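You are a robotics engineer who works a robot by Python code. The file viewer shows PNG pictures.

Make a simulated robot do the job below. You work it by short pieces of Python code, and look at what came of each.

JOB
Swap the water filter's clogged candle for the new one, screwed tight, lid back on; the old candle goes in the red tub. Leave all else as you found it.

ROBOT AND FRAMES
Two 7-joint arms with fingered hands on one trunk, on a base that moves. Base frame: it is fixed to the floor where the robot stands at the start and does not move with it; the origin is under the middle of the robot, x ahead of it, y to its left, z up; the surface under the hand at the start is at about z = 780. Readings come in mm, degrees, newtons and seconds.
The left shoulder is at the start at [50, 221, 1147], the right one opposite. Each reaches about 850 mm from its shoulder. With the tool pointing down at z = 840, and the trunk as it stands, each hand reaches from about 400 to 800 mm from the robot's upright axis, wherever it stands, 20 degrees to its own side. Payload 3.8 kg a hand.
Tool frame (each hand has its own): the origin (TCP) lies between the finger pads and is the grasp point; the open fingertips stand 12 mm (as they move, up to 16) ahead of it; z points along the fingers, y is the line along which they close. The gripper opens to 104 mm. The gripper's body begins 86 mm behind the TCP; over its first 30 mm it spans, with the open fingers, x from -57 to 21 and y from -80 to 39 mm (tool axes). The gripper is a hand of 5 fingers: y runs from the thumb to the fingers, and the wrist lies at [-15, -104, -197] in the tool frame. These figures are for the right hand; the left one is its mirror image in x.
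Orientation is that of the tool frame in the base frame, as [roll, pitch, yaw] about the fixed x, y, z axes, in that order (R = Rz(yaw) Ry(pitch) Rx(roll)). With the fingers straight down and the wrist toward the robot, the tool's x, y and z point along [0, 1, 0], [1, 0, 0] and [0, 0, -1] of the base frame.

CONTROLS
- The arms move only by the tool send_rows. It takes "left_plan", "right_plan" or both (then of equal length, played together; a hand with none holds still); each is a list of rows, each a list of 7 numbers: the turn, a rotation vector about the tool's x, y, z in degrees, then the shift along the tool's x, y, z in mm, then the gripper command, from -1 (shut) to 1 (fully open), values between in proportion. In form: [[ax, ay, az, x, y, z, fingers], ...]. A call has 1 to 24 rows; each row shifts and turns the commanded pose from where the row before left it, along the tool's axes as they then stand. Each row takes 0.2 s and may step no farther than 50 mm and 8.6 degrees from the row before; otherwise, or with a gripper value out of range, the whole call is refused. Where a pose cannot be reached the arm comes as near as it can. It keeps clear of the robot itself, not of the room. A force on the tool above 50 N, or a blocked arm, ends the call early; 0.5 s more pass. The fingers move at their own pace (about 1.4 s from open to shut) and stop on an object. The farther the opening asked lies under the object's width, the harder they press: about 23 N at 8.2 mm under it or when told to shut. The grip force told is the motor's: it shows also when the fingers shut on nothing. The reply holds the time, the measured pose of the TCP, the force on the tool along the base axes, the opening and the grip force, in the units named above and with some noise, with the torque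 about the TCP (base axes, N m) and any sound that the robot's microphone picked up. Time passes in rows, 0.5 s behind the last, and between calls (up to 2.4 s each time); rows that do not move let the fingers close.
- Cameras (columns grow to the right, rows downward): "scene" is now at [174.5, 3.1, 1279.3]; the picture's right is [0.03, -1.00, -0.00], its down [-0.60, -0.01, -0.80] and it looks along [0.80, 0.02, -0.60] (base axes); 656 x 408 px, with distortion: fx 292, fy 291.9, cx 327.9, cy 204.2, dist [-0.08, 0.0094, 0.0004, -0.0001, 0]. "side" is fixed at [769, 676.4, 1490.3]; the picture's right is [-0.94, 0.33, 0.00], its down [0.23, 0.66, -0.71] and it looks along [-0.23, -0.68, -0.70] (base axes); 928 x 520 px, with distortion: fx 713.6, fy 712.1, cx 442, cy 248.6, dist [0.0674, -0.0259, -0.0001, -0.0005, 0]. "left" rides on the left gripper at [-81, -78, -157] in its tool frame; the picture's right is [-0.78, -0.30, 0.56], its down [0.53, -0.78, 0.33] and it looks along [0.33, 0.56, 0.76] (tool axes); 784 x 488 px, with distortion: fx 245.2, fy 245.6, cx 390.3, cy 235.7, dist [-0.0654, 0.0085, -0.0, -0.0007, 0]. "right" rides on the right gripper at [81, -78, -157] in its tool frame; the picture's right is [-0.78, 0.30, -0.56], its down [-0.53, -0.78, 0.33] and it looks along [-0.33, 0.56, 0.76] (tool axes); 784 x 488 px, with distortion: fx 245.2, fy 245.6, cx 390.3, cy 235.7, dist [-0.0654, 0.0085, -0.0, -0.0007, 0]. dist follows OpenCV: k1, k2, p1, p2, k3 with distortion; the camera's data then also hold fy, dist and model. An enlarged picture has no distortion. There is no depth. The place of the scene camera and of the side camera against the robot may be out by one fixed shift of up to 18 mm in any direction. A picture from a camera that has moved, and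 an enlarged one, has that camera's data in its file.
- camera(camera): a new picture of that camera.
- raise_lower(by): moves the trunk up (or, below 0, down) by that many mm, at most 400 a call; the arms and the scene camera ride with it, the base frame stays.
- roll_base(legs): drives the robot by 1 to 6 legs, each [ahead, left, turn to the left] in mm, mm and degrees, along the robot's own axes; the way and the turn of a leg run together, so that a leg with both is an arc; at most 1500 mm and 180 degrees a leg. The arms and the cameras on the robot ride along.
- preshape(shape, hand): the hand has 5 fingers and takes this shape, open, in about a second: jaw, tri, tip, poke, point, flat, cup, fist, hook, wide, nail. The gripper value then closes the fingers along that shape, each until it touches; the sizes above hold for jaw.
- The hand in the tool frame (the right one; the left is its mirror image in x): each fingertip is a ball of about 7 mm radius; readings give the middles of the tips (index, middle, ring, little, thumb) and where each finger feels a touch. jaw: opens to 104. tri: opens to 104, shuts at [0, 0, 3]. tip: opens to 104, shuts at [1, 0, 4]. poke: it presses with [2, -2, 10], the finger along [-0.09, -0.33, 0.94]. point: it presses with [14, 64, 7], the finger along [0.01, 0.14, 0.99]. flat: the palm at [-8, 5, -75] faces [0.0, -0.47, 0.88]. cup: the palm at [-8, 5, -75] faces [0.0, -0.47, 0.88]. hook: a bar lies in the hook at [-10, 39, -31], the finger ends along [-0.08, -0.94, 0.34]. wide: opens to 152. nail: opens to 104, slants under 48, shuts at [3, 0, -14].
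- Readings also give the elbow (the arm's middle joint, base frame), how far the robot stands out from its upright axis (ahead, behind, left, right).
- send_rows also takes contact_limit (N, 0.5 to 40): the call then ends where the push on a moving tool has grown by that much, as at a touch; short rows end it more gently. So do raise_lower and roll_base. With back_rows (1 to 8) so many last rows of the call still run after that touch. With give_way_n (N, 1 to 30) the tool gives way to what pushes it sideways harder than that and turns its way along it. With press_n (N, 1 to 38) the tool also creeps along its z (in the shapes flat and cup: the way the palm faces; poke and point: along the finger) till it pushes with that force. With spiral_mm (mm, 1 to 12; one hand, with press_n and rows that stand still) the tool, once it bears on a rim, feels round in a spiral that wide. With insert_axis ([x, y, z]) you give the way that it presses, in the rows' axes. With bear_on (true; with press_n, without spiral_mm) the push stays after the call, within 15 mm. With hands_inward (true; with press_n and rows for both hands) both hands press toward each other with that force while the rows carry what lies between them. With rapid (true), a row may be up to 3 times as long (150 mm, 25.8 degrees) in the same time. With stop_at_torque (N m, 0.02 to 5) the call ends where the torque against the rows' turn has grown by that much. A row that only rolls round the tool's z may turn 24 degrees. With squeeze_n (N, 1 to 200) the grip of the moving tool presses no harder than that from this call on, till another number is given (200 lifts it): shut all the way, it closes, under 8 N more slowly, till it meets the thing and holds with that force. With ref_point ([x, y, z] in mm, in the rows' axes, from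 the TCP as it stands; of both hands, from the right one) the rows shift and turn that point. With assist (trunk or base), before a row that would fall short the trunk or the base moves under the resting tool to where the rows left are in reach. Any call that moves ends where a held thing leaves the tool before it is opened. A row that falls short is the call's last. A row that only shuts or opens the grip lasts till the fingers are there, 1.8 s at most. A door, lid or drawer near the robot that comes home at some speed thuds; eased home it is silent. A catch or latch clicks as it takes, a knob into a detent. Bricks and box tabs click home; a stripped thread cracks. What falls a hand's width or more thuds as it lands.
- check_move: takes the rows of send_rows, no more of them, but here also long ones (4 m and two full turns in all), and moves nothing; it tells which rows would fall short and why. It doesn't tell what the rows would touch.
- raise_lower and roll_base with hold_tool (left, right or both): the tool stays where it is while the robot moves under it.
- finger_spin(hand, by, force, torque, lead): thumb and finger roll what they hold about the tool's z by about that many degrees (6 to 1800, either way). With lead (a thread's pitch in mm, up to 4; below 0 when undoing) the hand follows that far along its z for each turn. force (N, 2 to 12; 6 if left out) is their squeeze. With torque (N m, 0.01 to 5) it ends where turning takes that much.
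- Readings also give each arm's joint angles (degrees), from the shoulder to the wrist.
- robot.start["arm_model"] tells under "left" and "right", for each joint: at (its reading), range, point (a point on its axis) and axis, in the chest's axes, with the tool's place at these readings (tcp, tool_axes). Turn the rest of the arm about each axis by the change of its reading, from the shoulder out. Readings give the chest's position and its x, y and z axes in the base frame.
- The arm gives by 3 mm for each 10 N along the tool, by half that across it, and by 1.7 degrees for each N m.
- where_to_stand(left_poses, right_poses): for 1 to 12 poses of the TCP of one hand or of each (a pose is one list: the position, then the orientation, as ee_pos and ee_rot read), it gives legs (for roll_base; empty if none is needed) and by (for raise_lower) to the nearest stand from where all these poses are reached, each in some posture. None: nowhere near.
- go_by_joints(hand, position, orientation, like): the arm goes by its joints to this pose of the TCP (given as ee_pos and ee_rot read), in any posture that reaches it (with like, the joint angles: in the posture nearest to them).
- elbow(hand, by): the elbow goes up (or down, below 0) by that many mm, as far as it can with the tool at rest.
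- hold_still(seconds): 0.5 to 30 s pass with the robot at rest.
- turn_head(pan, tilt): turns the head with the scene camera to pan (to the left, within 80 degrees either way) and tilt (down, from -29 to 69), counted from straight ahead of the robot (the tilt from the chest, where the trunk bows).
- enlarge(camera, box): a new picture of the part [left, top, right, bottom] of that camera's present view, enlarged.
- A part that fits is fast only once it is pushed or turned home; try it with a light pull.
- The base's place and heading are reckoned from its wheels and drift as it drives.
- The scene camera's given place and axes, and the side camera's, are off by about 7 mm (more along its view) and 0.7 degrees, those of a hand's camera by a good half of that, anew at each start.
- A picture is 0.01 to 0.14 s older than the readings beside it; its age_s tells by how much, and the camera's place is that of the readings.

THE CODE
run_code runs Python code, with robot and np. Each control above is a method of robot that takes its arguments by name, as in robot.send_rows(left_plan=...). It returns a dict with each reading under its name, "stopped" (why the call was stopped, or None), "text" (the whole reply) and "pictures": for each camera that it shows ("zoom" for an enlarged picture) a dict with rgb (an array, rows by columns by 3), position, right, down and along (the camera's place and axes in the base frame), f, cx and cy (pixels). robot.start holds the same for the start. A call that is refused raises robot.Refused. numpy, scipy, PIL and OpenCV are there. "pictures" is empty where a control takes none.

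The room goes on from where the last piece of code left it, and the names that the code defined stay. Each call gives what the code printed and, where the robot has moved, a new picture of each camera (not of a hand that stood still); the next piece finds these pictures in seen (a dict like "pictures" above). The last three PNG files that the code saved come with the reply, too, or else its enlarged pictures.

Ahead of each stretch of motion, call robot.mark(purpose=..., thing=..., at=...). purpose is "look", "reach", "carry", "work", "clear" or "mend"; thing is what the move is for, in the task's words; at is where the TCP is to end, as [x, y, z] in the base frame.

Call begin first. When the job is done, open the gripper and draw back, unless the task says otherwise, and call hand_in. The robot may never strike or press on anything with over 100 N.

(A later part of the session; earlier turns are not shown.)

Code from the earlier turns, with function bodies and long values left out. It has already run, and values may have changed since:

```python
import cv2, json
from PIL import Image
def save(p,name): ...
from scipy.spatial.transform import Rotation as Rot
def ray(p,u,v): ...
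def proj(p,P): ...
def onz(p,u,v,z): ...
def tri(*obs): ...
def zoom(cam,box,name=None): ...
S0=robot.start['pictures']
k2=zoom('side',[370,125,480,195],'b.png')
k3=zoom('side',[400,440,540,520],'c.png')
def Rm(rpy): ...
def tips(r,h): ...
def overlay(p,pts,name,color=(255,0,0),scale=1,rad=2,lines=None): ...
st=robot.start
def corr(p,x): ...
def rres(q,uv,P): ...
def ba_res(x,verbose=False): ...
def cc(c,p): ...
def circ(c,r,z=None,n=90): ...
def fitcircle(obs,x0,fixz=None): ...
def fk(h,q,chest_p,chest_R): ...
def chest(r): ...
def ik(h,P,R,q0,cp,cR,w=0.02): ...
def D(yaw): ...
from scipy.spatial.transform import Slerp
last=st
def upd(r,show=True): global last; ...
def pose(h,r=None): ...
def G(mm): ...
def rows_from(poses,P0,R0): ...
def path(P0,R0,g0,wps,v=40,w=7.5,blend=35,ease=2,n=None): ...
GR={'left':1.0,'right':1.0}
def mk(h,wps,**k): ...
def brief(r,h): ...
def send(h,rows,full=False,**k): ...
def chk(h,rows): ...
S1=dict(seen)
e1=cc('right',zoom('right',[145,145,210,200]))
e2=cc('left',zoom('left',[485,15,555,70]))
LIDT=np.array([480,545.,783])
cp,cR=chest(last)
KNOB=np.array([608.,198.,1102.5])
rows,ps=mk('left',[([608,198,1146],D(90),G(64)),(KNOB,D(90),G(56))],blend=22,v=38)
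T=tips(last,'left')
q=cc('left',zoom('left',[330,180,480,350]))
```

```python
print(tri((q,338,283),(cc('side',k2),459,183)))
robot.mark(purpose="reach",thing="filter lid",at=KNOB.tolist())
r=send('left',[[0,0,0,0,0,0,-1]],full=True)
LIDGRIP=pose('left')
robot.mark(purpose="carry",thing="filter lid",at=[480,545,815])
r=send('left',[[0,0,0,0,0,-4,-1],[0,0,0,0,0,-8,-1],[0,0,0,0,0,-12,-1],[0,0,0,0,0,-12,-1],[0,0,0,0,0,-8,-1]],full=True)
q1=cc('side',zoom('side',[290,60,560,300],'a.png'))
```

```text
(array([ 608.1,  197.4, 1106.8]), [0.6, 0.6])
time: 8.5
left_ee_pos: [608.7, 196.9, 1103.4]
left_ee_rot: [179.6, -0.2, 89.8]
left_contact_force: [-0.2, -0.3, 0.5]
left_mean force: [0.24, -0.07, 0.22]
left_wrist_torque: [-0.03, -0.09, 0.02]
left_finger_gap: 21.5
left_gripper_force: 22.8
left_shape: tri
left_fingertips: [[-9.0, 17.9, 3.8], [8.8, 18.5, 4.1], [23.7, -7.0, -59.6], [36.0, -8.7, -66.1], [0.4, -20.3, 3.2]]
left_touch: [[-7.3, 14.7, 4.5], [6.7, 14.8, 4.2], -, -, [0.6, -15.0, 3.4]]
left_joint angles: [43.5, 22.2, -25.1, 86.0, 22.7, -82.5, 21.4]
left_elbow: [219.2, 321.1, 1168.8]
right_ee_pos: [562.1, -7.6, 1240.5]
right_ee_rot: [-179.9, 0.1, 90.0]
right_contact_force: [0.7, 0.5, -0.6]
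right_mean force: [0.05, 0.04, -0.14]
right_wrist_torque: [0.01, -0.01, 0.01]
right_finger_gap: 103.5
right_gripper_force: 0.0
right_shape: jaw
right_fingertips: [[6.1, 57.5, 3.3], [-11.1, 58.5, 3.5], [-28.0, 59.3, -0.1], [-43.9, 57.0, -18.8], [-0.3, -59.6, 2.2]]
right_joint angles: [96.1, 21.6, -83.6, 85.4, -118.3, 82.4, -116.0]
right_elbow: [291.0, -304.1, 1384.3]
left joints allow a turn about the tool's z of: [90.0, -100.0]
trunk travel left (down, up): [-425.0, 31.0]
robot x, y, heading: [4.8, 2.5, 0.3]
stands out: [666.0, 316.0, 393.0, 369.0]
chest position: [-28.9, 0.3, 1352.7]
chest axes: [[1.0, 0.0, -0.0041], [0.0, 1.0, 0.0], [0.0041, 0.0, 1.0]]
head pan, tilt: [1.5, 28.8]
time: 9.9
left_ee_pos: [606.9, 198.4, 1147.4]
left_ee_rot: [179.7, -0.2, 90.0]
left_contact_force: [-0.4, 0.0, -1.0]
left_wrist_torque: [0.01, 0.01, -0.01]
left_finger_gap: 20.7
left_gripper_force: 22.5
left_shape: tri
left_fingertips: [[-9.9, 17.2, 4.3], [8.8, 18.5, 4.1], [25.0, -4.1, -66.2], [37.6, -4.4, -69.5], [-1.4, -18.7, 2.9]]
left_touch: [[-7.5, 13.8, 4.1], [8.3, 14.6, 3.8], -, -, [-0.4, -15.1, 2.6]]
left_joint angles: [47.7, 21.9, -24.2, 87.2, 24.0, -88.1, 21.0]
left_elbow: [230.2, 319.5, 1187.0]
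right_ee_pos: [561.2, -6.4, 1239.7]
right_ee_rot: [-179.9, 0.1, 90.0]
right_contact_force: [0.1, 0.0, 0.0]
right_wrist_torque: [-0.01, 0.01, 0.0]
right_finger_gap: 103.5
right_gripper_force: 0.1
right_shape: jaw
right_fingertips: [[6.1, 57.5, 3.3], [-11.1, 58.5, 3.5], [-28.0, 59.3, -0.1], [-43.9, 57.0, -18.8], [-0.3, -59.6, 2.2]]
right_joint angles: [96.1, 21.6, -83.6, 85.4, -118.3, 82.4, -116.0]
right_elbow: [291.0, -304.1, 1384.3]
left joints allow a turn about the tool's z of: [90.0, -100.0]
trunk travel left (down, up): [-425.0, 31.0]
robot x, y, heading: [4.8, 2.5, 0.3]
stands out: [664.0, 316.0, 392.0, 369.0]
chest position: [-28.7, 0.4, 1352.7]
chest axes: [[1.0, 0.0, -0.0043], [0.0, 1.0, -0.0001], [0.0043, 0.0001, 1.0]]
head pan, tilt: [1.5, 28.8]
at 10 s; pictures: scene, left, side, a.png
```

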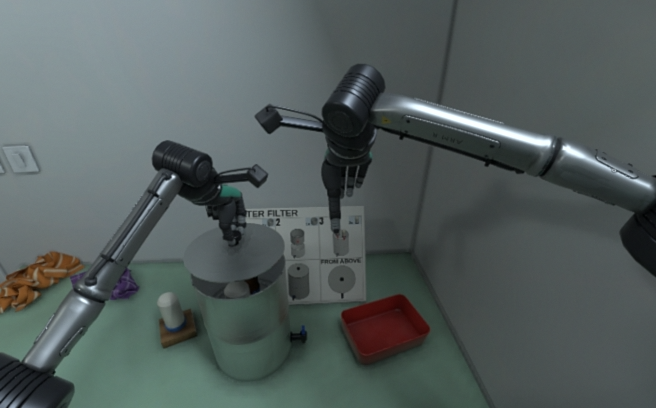

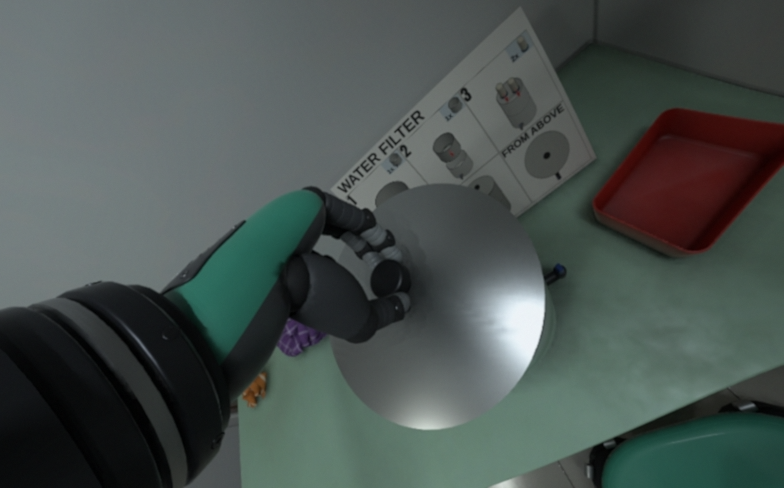

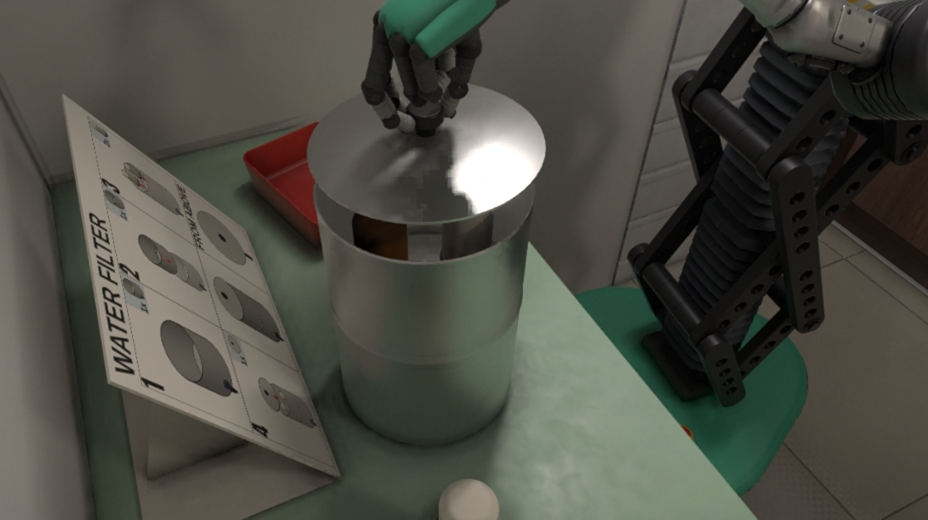

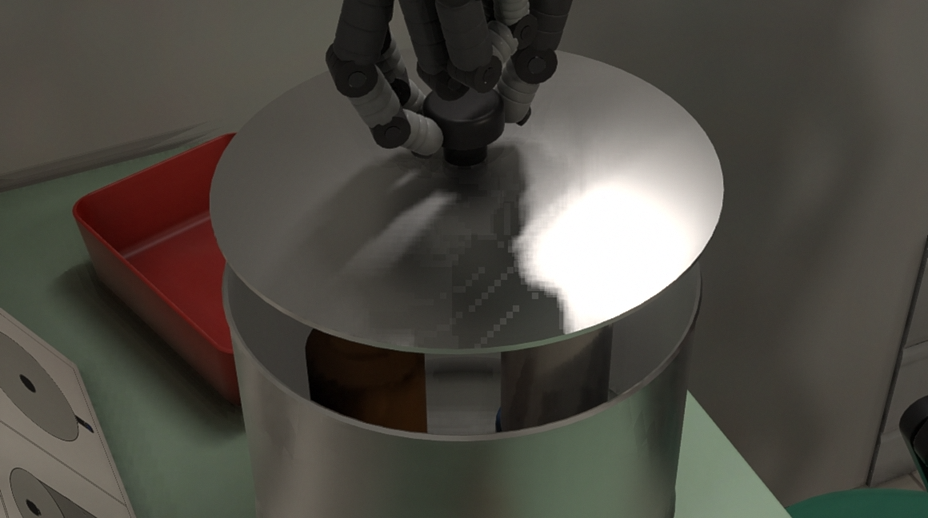

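```python
robot.mark(purpose="carry",thing="filter lid",at=[478,540,818])
rows,ps=mk('left',[([522,430,1146],D(96),-1),([478,540,1010],D(103),-1),([478,540,843],D(105),-1)],blend=50,v=40)
print(len(rows)); print(np.array([[*p[0],np.linalg.norm(p[0][:2]-KNOB[:2])] for p in ps]))
t=robot.check_move(left_plan=rows)['text']; print(t)
if 'every row is in reach' in t:
    r=send('left',rows)
    r=send('left',[[0,0,0,0,0,5,-1]]*4+[[0,0,0,0,0,2.5,-1]]*5,contact_limit=2.5,full=True)
```

```text
17
[[ 603.5  207.7 1147.3   10.7]
 [ 593.3  235.6 1147.2   40.4]
 [ 579.6  272.8 1147.    80. ]
 [ 566.   309.9 1146.7  119.6]
 [ 552.4  347.1 1146.5  159.2]
 [ 538.8  384.3 1146.2  198.7]
 [ 526.   418.5 1139.3  235.3]
 [ 514.8  447.9 1121.3  266.7]
 [ 504.9  472.8 1093.1  293.5]
 [ 495.2  496.9 1063.2  319.5]
 [ 486.1  519.8 1032.8  344.1]
 [ 480.2  534.4  999.2  359.8]
 [ 478.   539.9  961.8  365.8]
 [ 478.   540.   922.2  365.9]
 [ 478.   540.   882.6  365.9]
 [ 478.   540.   852.9  365.9]
 [ 478.   540.   843.   365.9]]
every row is in reach
left fingertips at the last pose, as now bent (base frame): [[498.0, 534.0, 838.0], [495.0, 553.0, 838.0], [469.0, 563.0, 908.0], [465.0, 574.0, 912.0], [461.0, 534.0, 839.0]]
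left t 13.8 stop None pos [480.1, 538.3, 842.4] rot [-179.8, -0.2, 105.1] F [0.6, -0.8, -1.7] T [-0.02, 0.04, 0.02] gap 20.9 grip 22.4 q [11.7, 34.7, 6.8, 59.3, 38.9, -42.9, -10.5]
time: 15.4
left_ee_pos: [479.0, 539.8, 822.7]
left_ee_rot: [-179.8, -0.3, 105.1]
left_contact_force: [0.3, -1.3, -0.1]
left_wrist_torque: [0.0, -0.03, 0.02]
left_finger_gap: 20.8
left_gripper_force: 23.3
left_shape: tri
left_fingertips: [[-9.5, 15.5, 3.9], [8.7, 18.1, 2.6], [25.0, -4.1, -66.2], [37.6, -4.4, -69.5], [-1.7, -20.1, 3.7]]
left_touch: [[-7.4, 13.3, 4.6], [7.6, 13.1, 3.5], -, -, [-1.2, -16.5, 3.3]]
left_joint angles: [13.7, 33.6, 5.9, 54.2, 39.8, -39.8, -13.3]
left_elbow: [96.1, 385.5, 1123.9]
right_ee_pos: [561.1, -6.1, 1239.7]
right_ee_rot: [-179.9, 0.1, 90.0]
right_contact_force: [0.0, 0.7, -0.6]
right_wrist_torque: [0.03, -0.02, 0.0]
right_finger_gap: 103.5
right_gripper_force: 0.1
right_shape: jaw
right_fingertips: [[6.1, 57.5, 3.3], [-11.1, 58.5, 3.5], [-28.0, 59.3, -0.1], [-43.9, 57.0, -18.8], [-0.3, -59.6, 2.2]]
right_joint angles: [96.1, 21.6, -83.6, 85.4, -118.3, 82.4, -116.1]
right_elbow: [291.0, -304.1, 1384.3]
left joints allow a turn about the tool's z of: [30.0, -90.0]
trunk travel left (down, up): [-422.0, 34.0]
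robot x, y, heading: [4.8, 2.5, 0.3]
stands out: [638.0, 316.0, 605.0, 369.0]
chest position: [-28.8, 0.7, 1352.7]
chest axes: [[1.0, 0.0, -0.0042], [0.0, 1.0, -0.0003], [0.0042, 0.0003, 1.0]]
head pan, tilt: [1.5, 28.8]
stopped in row 6 (left hand): the force on the tool changed by as much as was asked; the commanded pose now lies on the row's line, as far along as the tool got
at 15 s; pictures: scene, left, side
```

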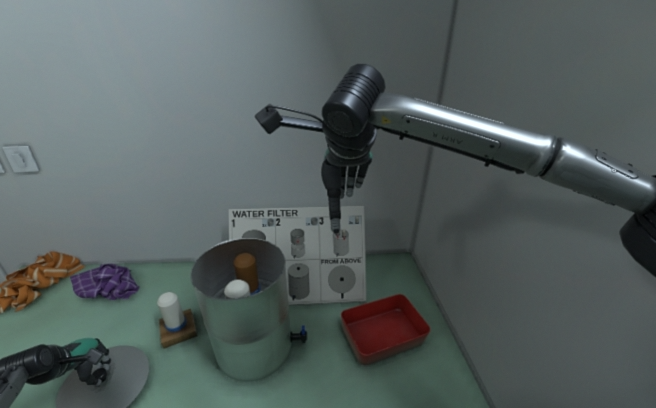

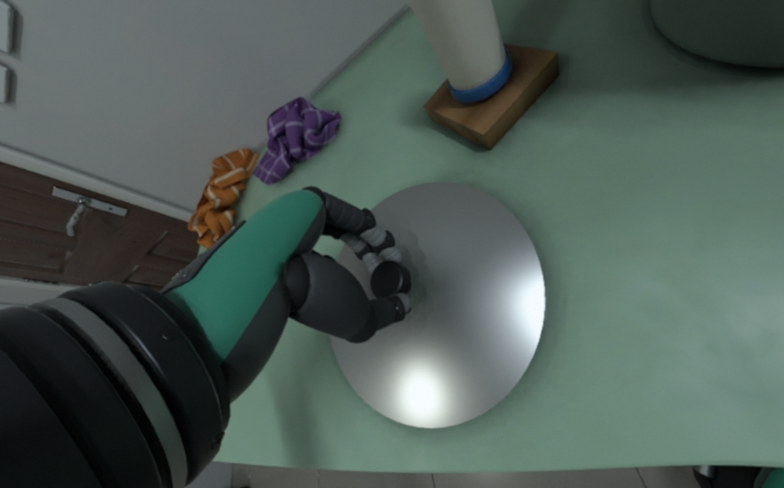

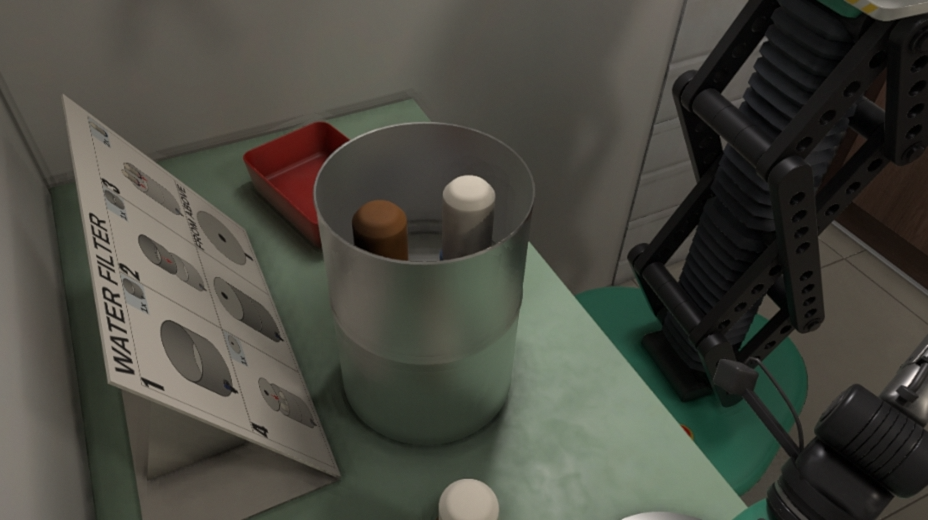

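```python
LIDSET=pose('left'); S2=dict(seen)
f1=cc('side',zoom('side',[300,110,550,280],'a.png'))
f2=cc('right',zoom('right',[40,105,290,280],'b.png'))
f3=cc('scene',zoom('scene',[180,230,300,310],'c.png'))
```

```text
at 15 s; pictures: a.png, b.png, c.png
```

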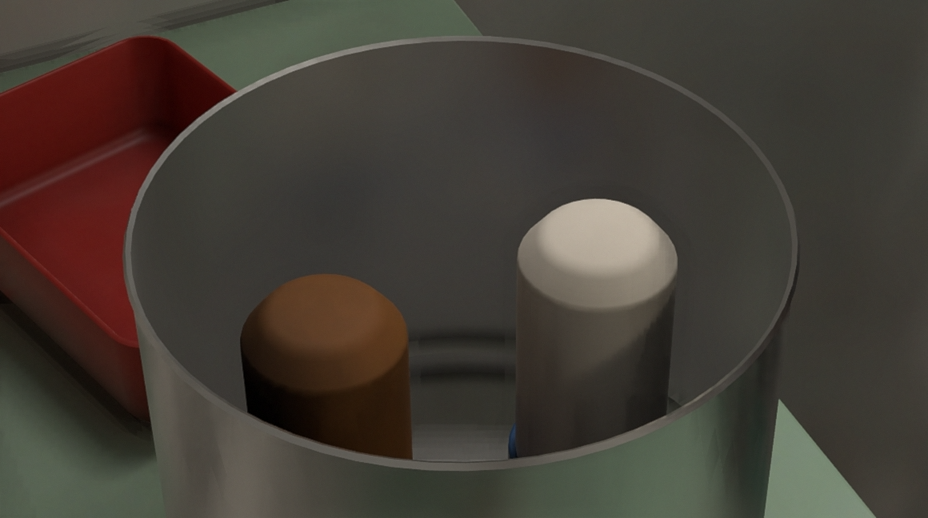

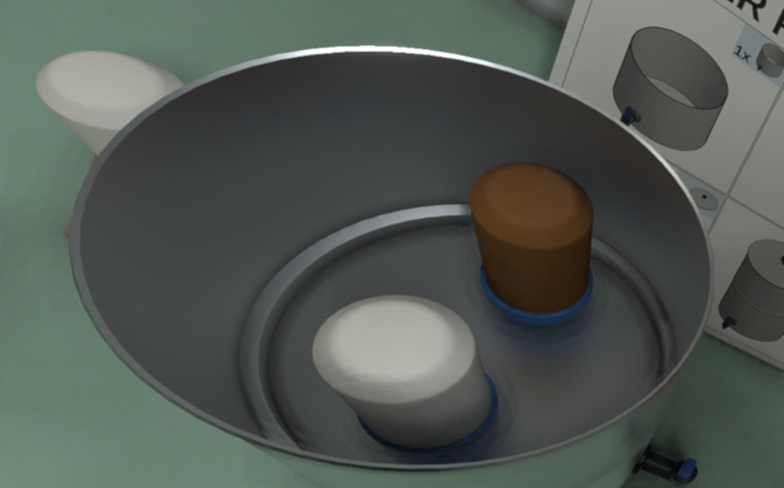

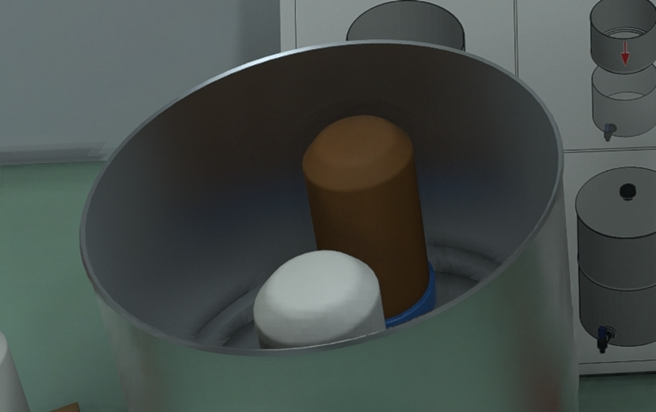

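```python
print('brown',tri((f1,324,312),(f2,529,195),(f3,357,140)),tri((f1,324,312),(f2,529,195)),tri((f1,324,312),(f3,357,140)))
print('white',tri((f1,598,237),(f2,388,334),(f3,316,281)),tri((f1,598,237),(f2,388,334)),tri((f1,598,237),(f3,316,281)))
print('rim',fitcircle([(f1,[(125,250),(798,243),(462,36),(470,470),(250,421),(720,390)]),(f3,[(80,240),(564,160),(380,40),(270,352),(480,283)]),(f2,[(72,240),(713,270),(370,46),(400,468)])],[608,198,100,1070]))
print('rim side only',fitcircle([(f1,[(125,250),(798,243),(462,36),(470,470),(250,421),(720,390)])],[608,198,100,1070],fixz=1068))
def candle_pts(c,top):
    return np.r_[circ(c,18,top,40),circ(c,25,top-7.5,60),circ(c,27.5,top-93.5,60),circ(c,27.5,top-103.5,60)]
B,_=tri((f1,324,312),(f2,529,195),(f3,357,140)); W,_=tri((f1,598,237),(f2,388,334),(f3,316,281))
for f,n in((f1,'a.png'),(f2,'b.png'),(f3,'c.png')):
    overlay(f,np.r_[candle_pts(B,B[2]),candle_pts(W,W[2]),circ([607.5,197.7,1068],99.5)],n,rad=1)
```

```text
brown (array([ 653.9,  203. , 1051.4]), [0.5, 2.2, 2.4]) (array([ 653.8,  204.9, 1052.6]), [0.1, 0.1]) (array([ 653.7,  201.3, 1050.3]), [0.9, 0.9])
white (array([ 564. ,  196.4, 1051.2]), [0.8, 3.1, 3.4]) (array([ 564.3,  199. , 1053.1]), [0.1, 0.1]) (array([ 563.2,  193.9, 1049.8]), [1.2, 1.2])
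rim (array([ 609.1,  199.5,  100.9, 1068.8]), array([-1.3,  0.1,  0.5,  1.1, -0.7,  0.8, -2.1,  1.7, -0.6, -0.1,  0.1,
        0.2, -0.6,  1.8, -1. ]))
rim side only (array([ 608.1,  198.9,  101.2, 1070. ]), array([-0.5, -0.8,  0.6,  0.9, -0.3,  0.1]))
at 15 s; pictures: a.png, b.png, c.png
```

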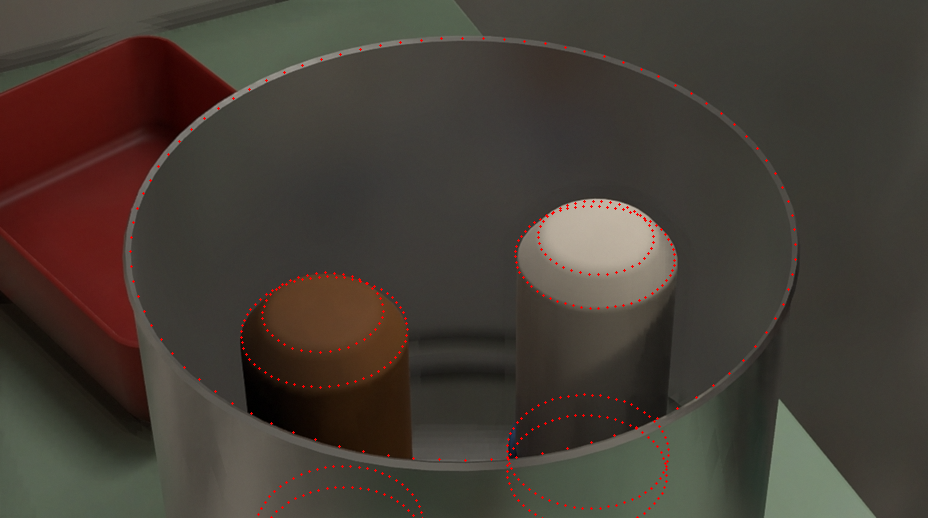

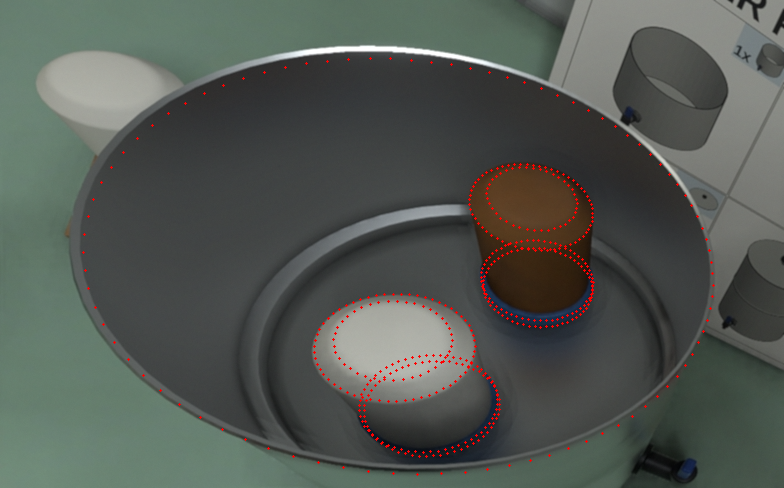

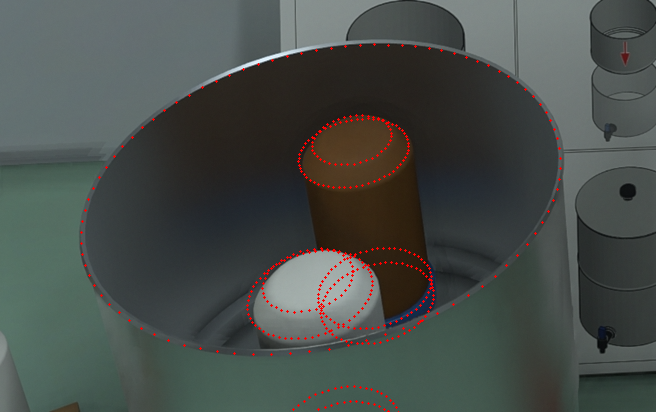

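```python
a,b,c_=cc('right',S1['right']),cc('left',S1['left']),cc('left',S0['left'])
print('estop',tri((a,105,468),(b,699,402),(c_,750,428)))
# top-down maps at two heights from the left and right start pictures
def topdown(p,z,xr=(-100,600),yr=(-500,600),s=0.8):
    xs=np.arange(xr[1],xr[0],-1/s); ys=np.arange(yr[1],yr[0],-1/s)
    X,Y=np.meshgrid(xs,ys,indexing='ij'); P=np.c_[X.ravel(),Y.ravel(),np.full(X.size,z)]
    uv=proj(p,P).astype(np.float32); Z=(P-p['position'])@p['along']; uv[Z<50]=-1
    im=cv2.remap(p['rgb'],uv[:,0].reshape(X.shape),uv[:,1].reshape(X.shape),cv2.INTER_LINEAR)
    for x in range(xr[0],xr[1],100): cv2.line(im,(0,int((xr[1]-x)*s)),(im.shape[1],int((xr[1]-x)*s)),(255,255,0),1); cv2.putText(im,str(x),(2,int((xr[1]-x)*s)-2),0,.4,(255,255,0))
    for y in range(yr[0],yr[1],100): cv2.line(im,(int((yr[1]-y)*s),0),(int((yr[1]-y)*s),im.shape[0]),(255,255,0),1); cv2.putText(im,str(y),(int((yr[1]-y)*s)+2,12),0,.4,(255,255,0))
    return im
Image.fromarray(topdown(b,150)).save('a.png'); Image.fromarray(topdown(a,150)).save('b.png'); Image.fromarray(topdown(a,783,xr=(200,1100),yr=(-600,500))).save('c.png')
print('side base',[onz(cc('side',S1['side']),u,v,z) for u,v,z in[(807,385,200),(745,490,200),(590,290,200)]])
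for n,uv,y in[('ringPIP',(447,78),221),('littlePIP',(483,75),235),('midPIP',(355,78),207.4),('midDIP',(390,133),207.4),('thumbIP',(537,63),198)]:
    o,d=ray(q1,*uv); P=o+d*(y-o[1])/d[1]; print(n,D(90).T@(P-[606.9,198.4,1147.4]))
```

```text
estop (array([ 86.5, 136.5, 291.7]), [7.9, 6.0, 2.1])
side base [array([-274.4,   86.5,  200. ]), array([ -2.6, 245.9, 200. ]), array([  30.6, -307.7,  200. ])]
ringPIP [ 22.6  13.1 -29.6]
littlePIP [ 36.6   4.  -37.3]
midPIP [  9.   44.  -27.8]
midDIP [ 9.  32.  -1.4]
thumbIP [ -0.4 -30.5 -13.8]
at 15 s; pictures: a.png, b.png, c.png
```

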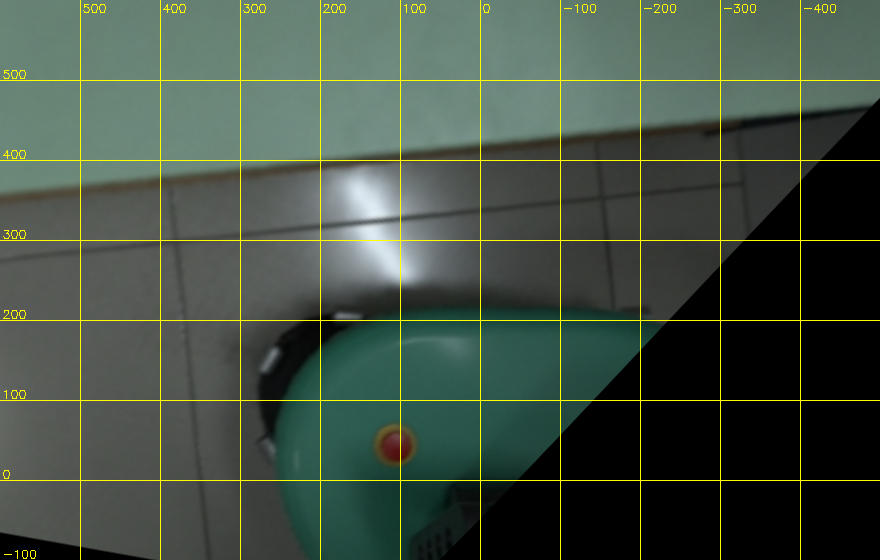

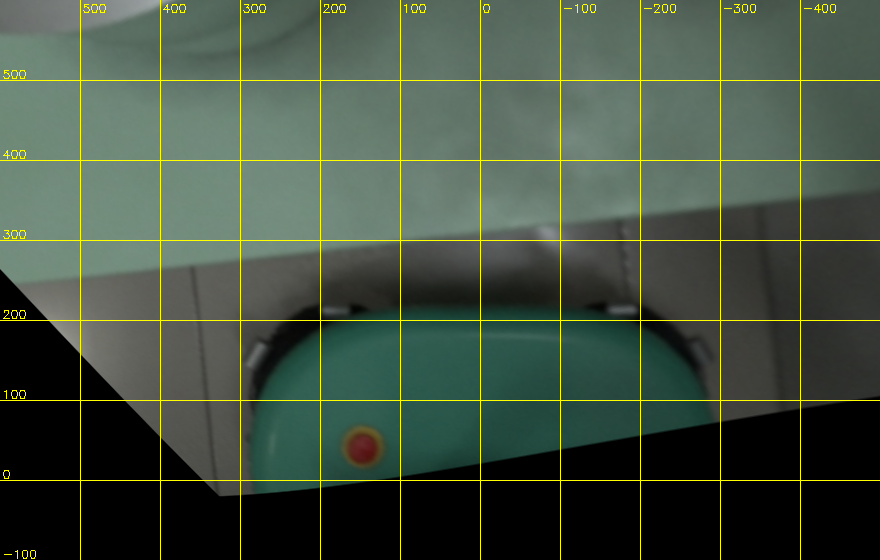

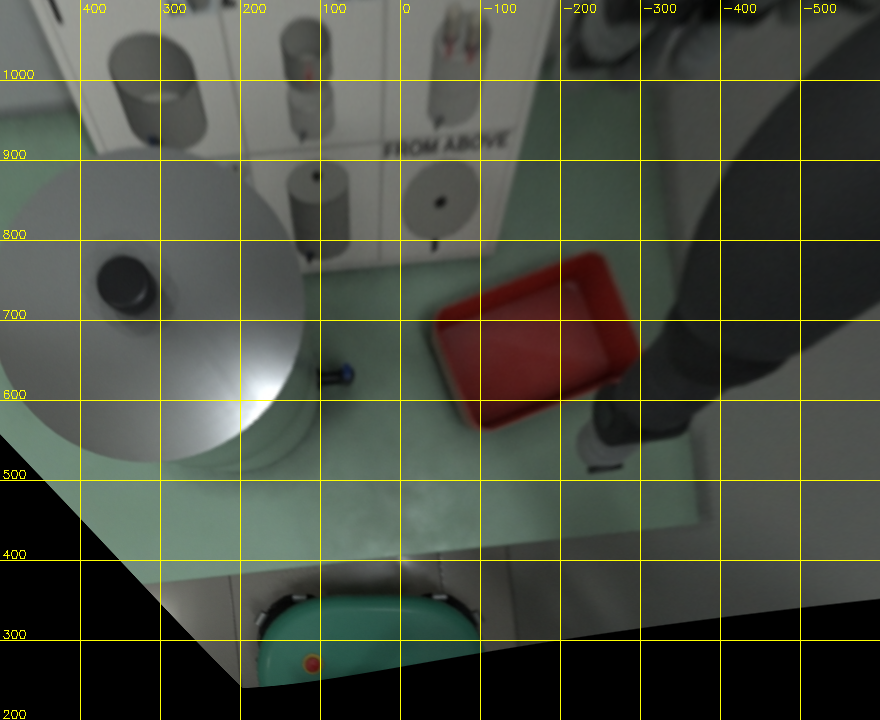

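```python
def Rz(a): return Rot.from_euler('z',a,degrees=True).as_matrix()
cp0,cR0=chest(last); b0=np.array([4.8,2.5,0])
def stand(x,y,hd): return np.array([x,y,0])+Rz(hd)@(cp0-b0),Rz(hd)@cR0
def tilt(az,t,yaw):  # tool z leans by t towards azimuth az
    return Rot.from_rotvec(np.radians(t)*np.array([np.sin(np.radians(az)),-np.cos(np.radians(az)),0])).as_matrix()@D(yaw)
foot=np.array([[238,0],[238,150],[225,200],[165,285],[80,295],[238,-150],[225,-200],[165,-285]],float)
np.set_printoptions(precision=0,suppress=True)
for S in[(105,20,0),(75,30,-12),(55,60,-22),(45,80,-30)]:
    cp,cR=stand(*S); F=foot@Rz(S[2])[:2,:2].T+S[:2]
    print(S,'table margin',round(float(((np.array([384,124])-F)@[.993,.119]).min())),'r elbow',np.array([S[0],S[1],0])+Rz(S[2])@(np.array(last['right_elbow'])-b0))
    for n,P,R in [('y-55',[653,203,1041],D(-55)),('y-45',[653,203,1041],D(-45)),('y-30',[653,203,1041],D(-30)),('y30',[653,203,1041],D(30)),('up',[653,203,1190],D(20)),('tub',[640,-135,885],tilt(-35,35,55)),('tub2',[640,-135,885],tilt(-35,35,10)),('new',[646,425,901],D(70)),('lid',[479,540,822],D(100))]:
        q,e=ik('left',np.array(P,float),R,np.array([45,20,-10,70,35,-75,-30.]),cp,cR); print('   ',n,q,round(e,1))
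```

```text
(105, 20, 0) table margin 35 r elbow [ 391. -287. 1384.]
    y-55 [  75.    3.  -18.   11.   40. -111. -141.] 14.6
    y-45 [  74.    4.  -14.   11.   41. -109. -133.] 9.0
    y-30 [  68.    7.  -14.   23.   48. -108. -116.] 0.1
    y30 [ 36.  19. -11.  78.  52. -87. -48.] 0.0
    up [  54.   18.  -10.   76.   58. -106.  -48.] 0.0
    tub [ 18. -13. -29.  54.  32.  -5. -35.] 0.0
    tub2 [  29.  -16.  -15.   44.   63.  -39. -110.] 0.0
    new [ 24.  27.   5.  62.  46. -61. -43.] 0.0
    lid [ -5.  19.  32.  78.  37. -51. -31.] 0.0
(75, 30, -12) table margin 40 r elbow [ 291. -329. 1384.]
    y-55 [  74.   15.  -28.   11.   54. -112. -140.] 5.2
    y-45 [  70.   17.  -18.   17.   51. -112. -129.] 0.1
    y-30 [  58.   21.  -12.   39.   56. -111. -109.] 0.0
    y30 [ 29.  27.  -1.  83.  53. -87. -46.] 0.0
    up [  48.   28.   -2.   81.   60. -106.  -45.] 0.0
    tub [ 17. -11. -15.  58.  28.  -6. -35.] 0.0
    tub2 [  27.   -8.  -11.   50.   64.  -37. -104.] 0.0
    new [ 13.  30.  19.  68.  46. -62. -41.] 0.0
    lid [-11.  15.  47.  82.  37. -52. -33.] 0.0
(55, 60, -22) table margin 41 r elbow [ 206. -331. 1384.]
    y-55 [  67.   32.  -45.   29.   81. -112. -128.] 0.1
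    y-45 [  59.   33.  -27.   38.   72. -112. -117.] 0.0
    y-30 [  49.   30.   -6.   50.   61. -112. -102.] 0.0
    y30 [ 21.  30.   9.  88.  52. -87. -42.] 0.0
    up [  41.   34.    6.   87.   60. -107.  -41.] 0.0
    tub [ 17. -13.  -3.  59.  24.  -6. -36.] 0.0
    tub2 [ 27.  -2.  -9.  52.  65. -33. -99.] 0.0
    new [  4.  27.  33.  75.  43. -64. -39.] 0.0
    lid [-15.   8.  57.  87.  36. -53. -32.] 0.0
(45, 80, -30) table margin 39 r elbow [ 140. -329. 1384.]
    y-55 [  57.   44.  -37.   43.   85. -112. -120.] 0.1
    y-45 [  49.   42.  -20.   49.   77. -112. -111.] 0.0
    y-30 [  40.   37.    1.   58.   66. -112.  -98.] 0.0
    y30 [ 14.  30.  20.  93.  51. -89. -41.] 0.0
    up [  34.   37.   17.   92.   59. -108.  -39.] 0.0
    tub [ 16. -13.   6.  62.  21.  -7. -36.] 0.0
    tub2 [ 24.   4.  -8.  57.  65. -30. -93.] 0.0
    new [ -2.  24.  45.  80.  41. -66. -39.] 0.0
    lid [-19.   3.  64.  90.  37. -52. -31.] 0.0
at 15 s; pictures: none, as the robot has not moved
```

```python
np.set_printoptions(precision=1,suppress=True)
P0,R0=pose('left')
g=G(63)
ps=path(P0,R0,g,[([479,540,870],D(100),g),([497,450,1070],D(42),g),([522,333,1122],D(-10),g)],blend=30,v=40,w=8)
rows=[[0,0,0,0,0,0,g]]+rows_from(ps,P0,R0)
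t=robot.check_move(left_plan=rows)['text']; print(len(rows),t)
if 'every row is in reach' in t:
    robot.mark(purpose="clear",thing="filter lid",at=[479,540,870])
    r=send('left',rows[:1])
    robot.mark(purpose="reach",thing="clogged candle",at=[653,203,1041])
    r=send('left',rows[1:],full=True)
```

```text
18 every row is in reach
left fingertips at the last pose, as now bent (base frame): [[508.0, 320.0, 1120.0], [526.0, 315.0, 1122.0], [545.0, 334.0, 1191.0], [557.0, 333.0, 1195.0], [523.0, 354.0, 1121.0]]
left t 17.3 stop None pos [479.0, 539.8, 822.3] rot [-179.8, -0.3, 105.1] F [0.5, 0.4, 0.0] T [0.01, 0.04, 0.02] gap 63.8 grip 0.0 q [13.8, 33.6, 5.8, 53.9, 39.9, -39.7, -13.5]
time: 21.2
left_ee_pos: [521.1, 334.3, 1125.3]
left_ee_rot: [179.9, -0.4, -10.2]
left_contact_force: [-0.1, -0.9, -0.1]
left_wrist_torque: [0.03, -0.02, 0.03]
left_finger_gap: 63.7
left_gripper_force: 0.0
left_shape: tri
left_fingertips: [[-8.8, 39.0, 3.9], [9.4, 39.3, 3.3], [24.9, -6.5, -56.0], [35.5, -7.8, -62.5], [-0.1, -40.3, 2.4]]
left_joint angles: [60.5, 37.6, -28.1, 52.4, 82.7, -110.2, -92.9]
left_elbow: [233.7, 387.5, 1257.8]
right_ee_pos: [561.0, -6.3, 1239.6]
right_ee_rot: [-179.9, 0.1, 90.0]
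right_contact_force: [0.0, 1.3, 0.6]
right_wrist_torque: [-0.02, 0.01, 0.03]
right_finger_gap: 103.5
right_gripper_force: 0.1
right_shape: jaw
right_fingertips: [[6.1, 57.5, 3.3], [-11.1, 58.5, 3.5], [-28.0, 59.3, -0.1], [-43.9, 57.0, -18.8], [-0.3, -59.6, 2.2]]
right_joint angles: [95.9, 21.7, -83.8, 85.5, -118.5, 82.2, -115.9]
right_elbow: [292.6, -303.2, 1387.1]
left joints allow a turn about the tool's z of: [20.0, -270.0]
trunk travel left (down, up): [-422.0, 34.0]
robot x, y, heading: [4.8, 2.5, 0.3]
stands out: [638.0, 316.0, 490.0, 369.0]
chest position: [-28.7, 0.5, 1355.1]
chest axes: [[1.0, 0.0, -0.0036], [0.0, 1.0, -0.0001], [0.0036, 0.0001, 1.0]]
head pan, tilt: [1.5, 28.8]
at 21 s; pictures: scene, left, side
```

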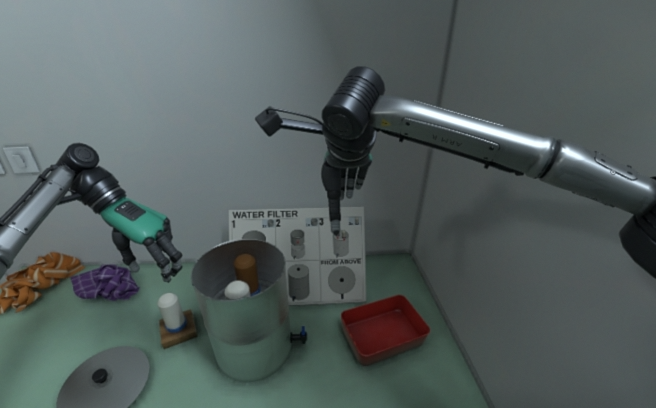

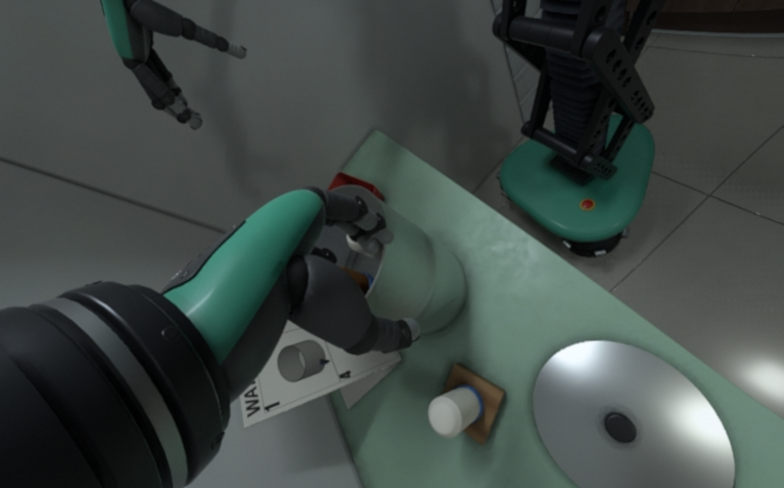

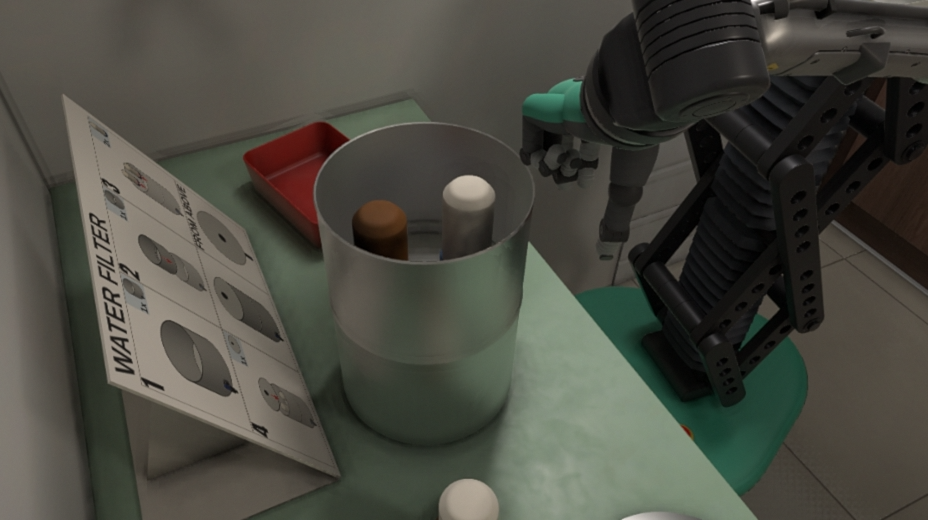

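```python
S3=dict(seen)
a,b=cc('left',S3['left']),cc('side',S3['side'])
print('low joint R',tri((a,527,130),(b,640,257)),'low joint L',tri((a,603,168),(b,716,345)))
print('up joint R',tri((a,503,24),(b,686,87)),'up joint L',tri((a,600,44),(b,792,170)))
g1=cc('left',zoom('left',[585,400,655,455],'a.png'))
g2=cc('scene',zoom('scene',[75,358,125,393],'b.png'))
g3=cc('left',zoom('left',[410,355,520,450],'c.png'))
```

```text
low joint R (array([  58.7, -127.2,  487.1]), [5.1, 5.1]) low joint L (array([133.6, 194.8, 628.1]), [18.9, 18.9])
up joint R (array([ -32. , -245. ,  785.5]), [0.4, 0.4]) up joint L (array([108.2, 155.3, 925.1]), [4.6, 4.6])
at 21 s; pictures: a.png, b.png, c.png
```

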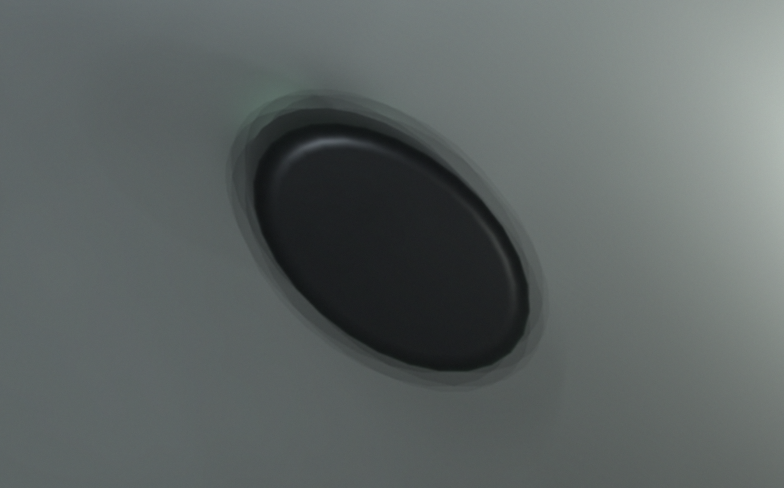

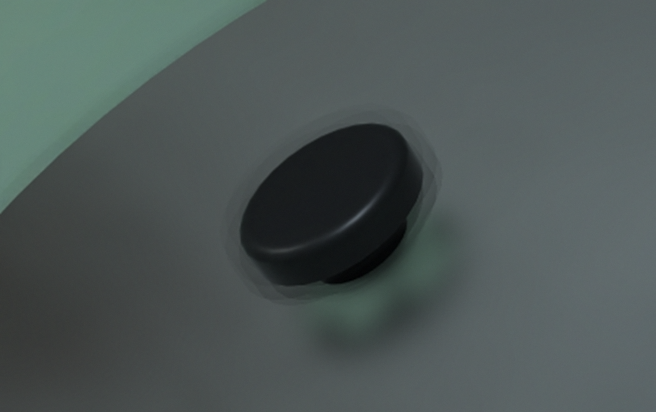

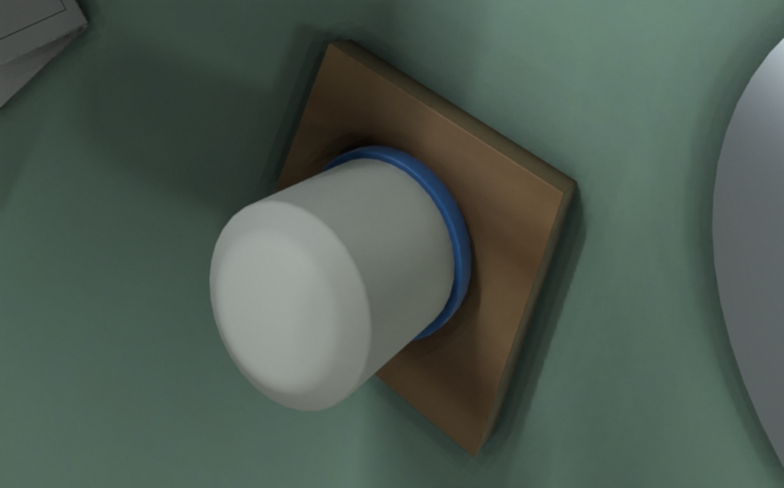

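```python
print('lid knob',tri((g1,393,255),(g2,323,187)),onz(g1,393,255,826.5),onz(g2,323,187,826.5))
print('new candle',tri((g3,270,311),(cc('side',k3),456,390)),onz(g3,270,311,912.5))
robot.mark(purpose="reach",thing="clogged candle",at=[653,203,1041])
r=upd(robot.roll_base(legs=[[27.5,95.5,-22]],hold_tool="right"))
```

```text
lid knob (array([477.7, 542.8, 824.3]), [3.9, 3.9]) [474.7 544.9 826.5] [479.2 538.  826.5]
new candle (array([645.3, 427.6, 914.8]), [2.0, 2.0]) [645.2 429.2 912.5]
time: 24.9
left_ee_pos: [652.1, 201.1, 1124.7]
left_ee_rot: [179.9, -0.6, -32.4]
left_contact_force: [-0.5, 0.3, -0.3]
left_wrist_torque: [0.01, -0.04, 0.02]
left_finger_gap: 63.7
left_gripper_force: 0.2
left_shape: tri
left_fingertips: [[-8.8, 39.0, 3.9], [9.4, 39.3, 3.3], [24.9, -6.5, -56.0], [35.5, -7.8, -62.5], [-0.1, -40.3, 2.4]]
left_joint angles: [60.4, 37.6, -28.0, 52.4, 82.7, -110.2, -92.9]
left_elbow: [403.2, 357.8, 1260.3]
right_ee_pos: [560.3, -9.2, 1241.1]
right_ee_rot: [-179.8, 0.2, 89.6]
right_contact_force: [0.1, -0.5, -0.5]
right_wrist_torque: [0.01, 0.0, 0.0]
right_finger_gap: 103.5
right_gripper_force: 0.0
right_shape: jaw
right_fingertips: [[6.1, 57.5, 3.3], [-11.1, 58.5, 3.5], [-28.0, 59.3, -0.1], [-43.9, 57.0, -18.8], [-0.3, -59.6, 2.2]]
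right_joint angles: [95.6, 10.9, -82.7, 83.4, -114.6, 75.9, -127.4]
right_elbow: [226.3, -252.8, 1386.0]
trunk travel left (down, up): [-425.0, 31.0]
robot x, y, heading: [40.6, 86.8, -22.3]
stands out: [595.0, 357.0, 490.0, 359.0]
chest position: [16.9, 99.8, 1355.9]
chest axes: [[0.925, -0.3799, -0.0031], [0.3799, 0.925, -0.0002], [0.0029, -0.001, 1.0]]
head pan, tilt: [1.5, 28.8]
at 25 s; pictures: scene, left, side
```

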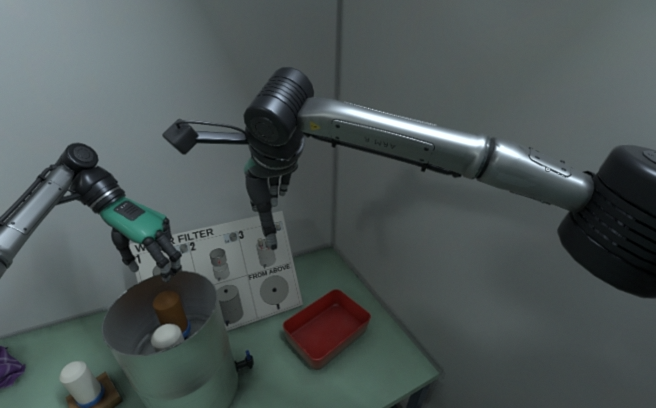

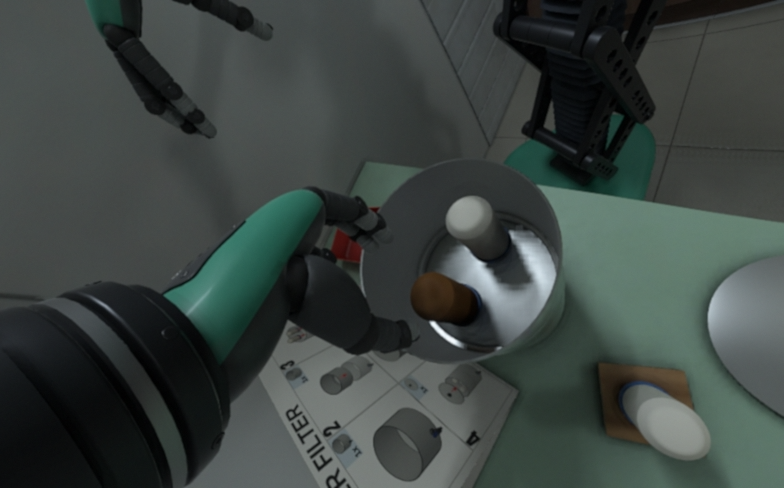

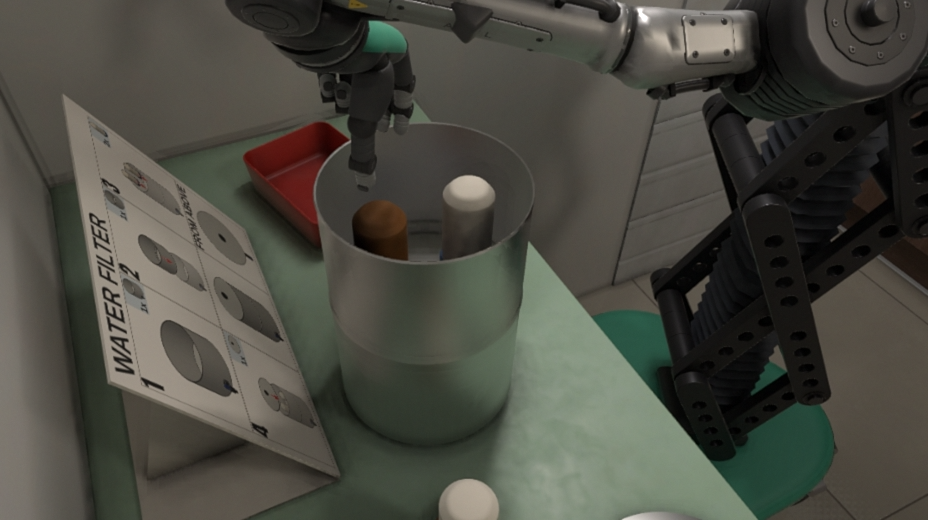

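```python
S4=dict(seen); T=tips(last,'left')
B0=np.array([653.3,202.5,1051.5]); W0=np.array([563.5,195.5,1051.5]); FC=np.array([608.3,198.7,1069.])
ov=lambda:np.r_[candle_pts(B0,B0[2]),candle_pts(W0,W0[2]),circ(FC,100.3),T]
h1=cc('left',zoom('left',[380,185,540,340])); overlay(h1,ov(),'a.png',rad=1)
h2=cc('scene',zoom('scene',[95,240,235,365])); overlay(h2,ov(),'b.png',rad=1)
h3=cc('side',zoom('side',[300,90,550,270])); overlay(h3,ov(),'c.png',rad=1)
```

```text
at 25 s; pictures: a.png, b.png, c.png
```

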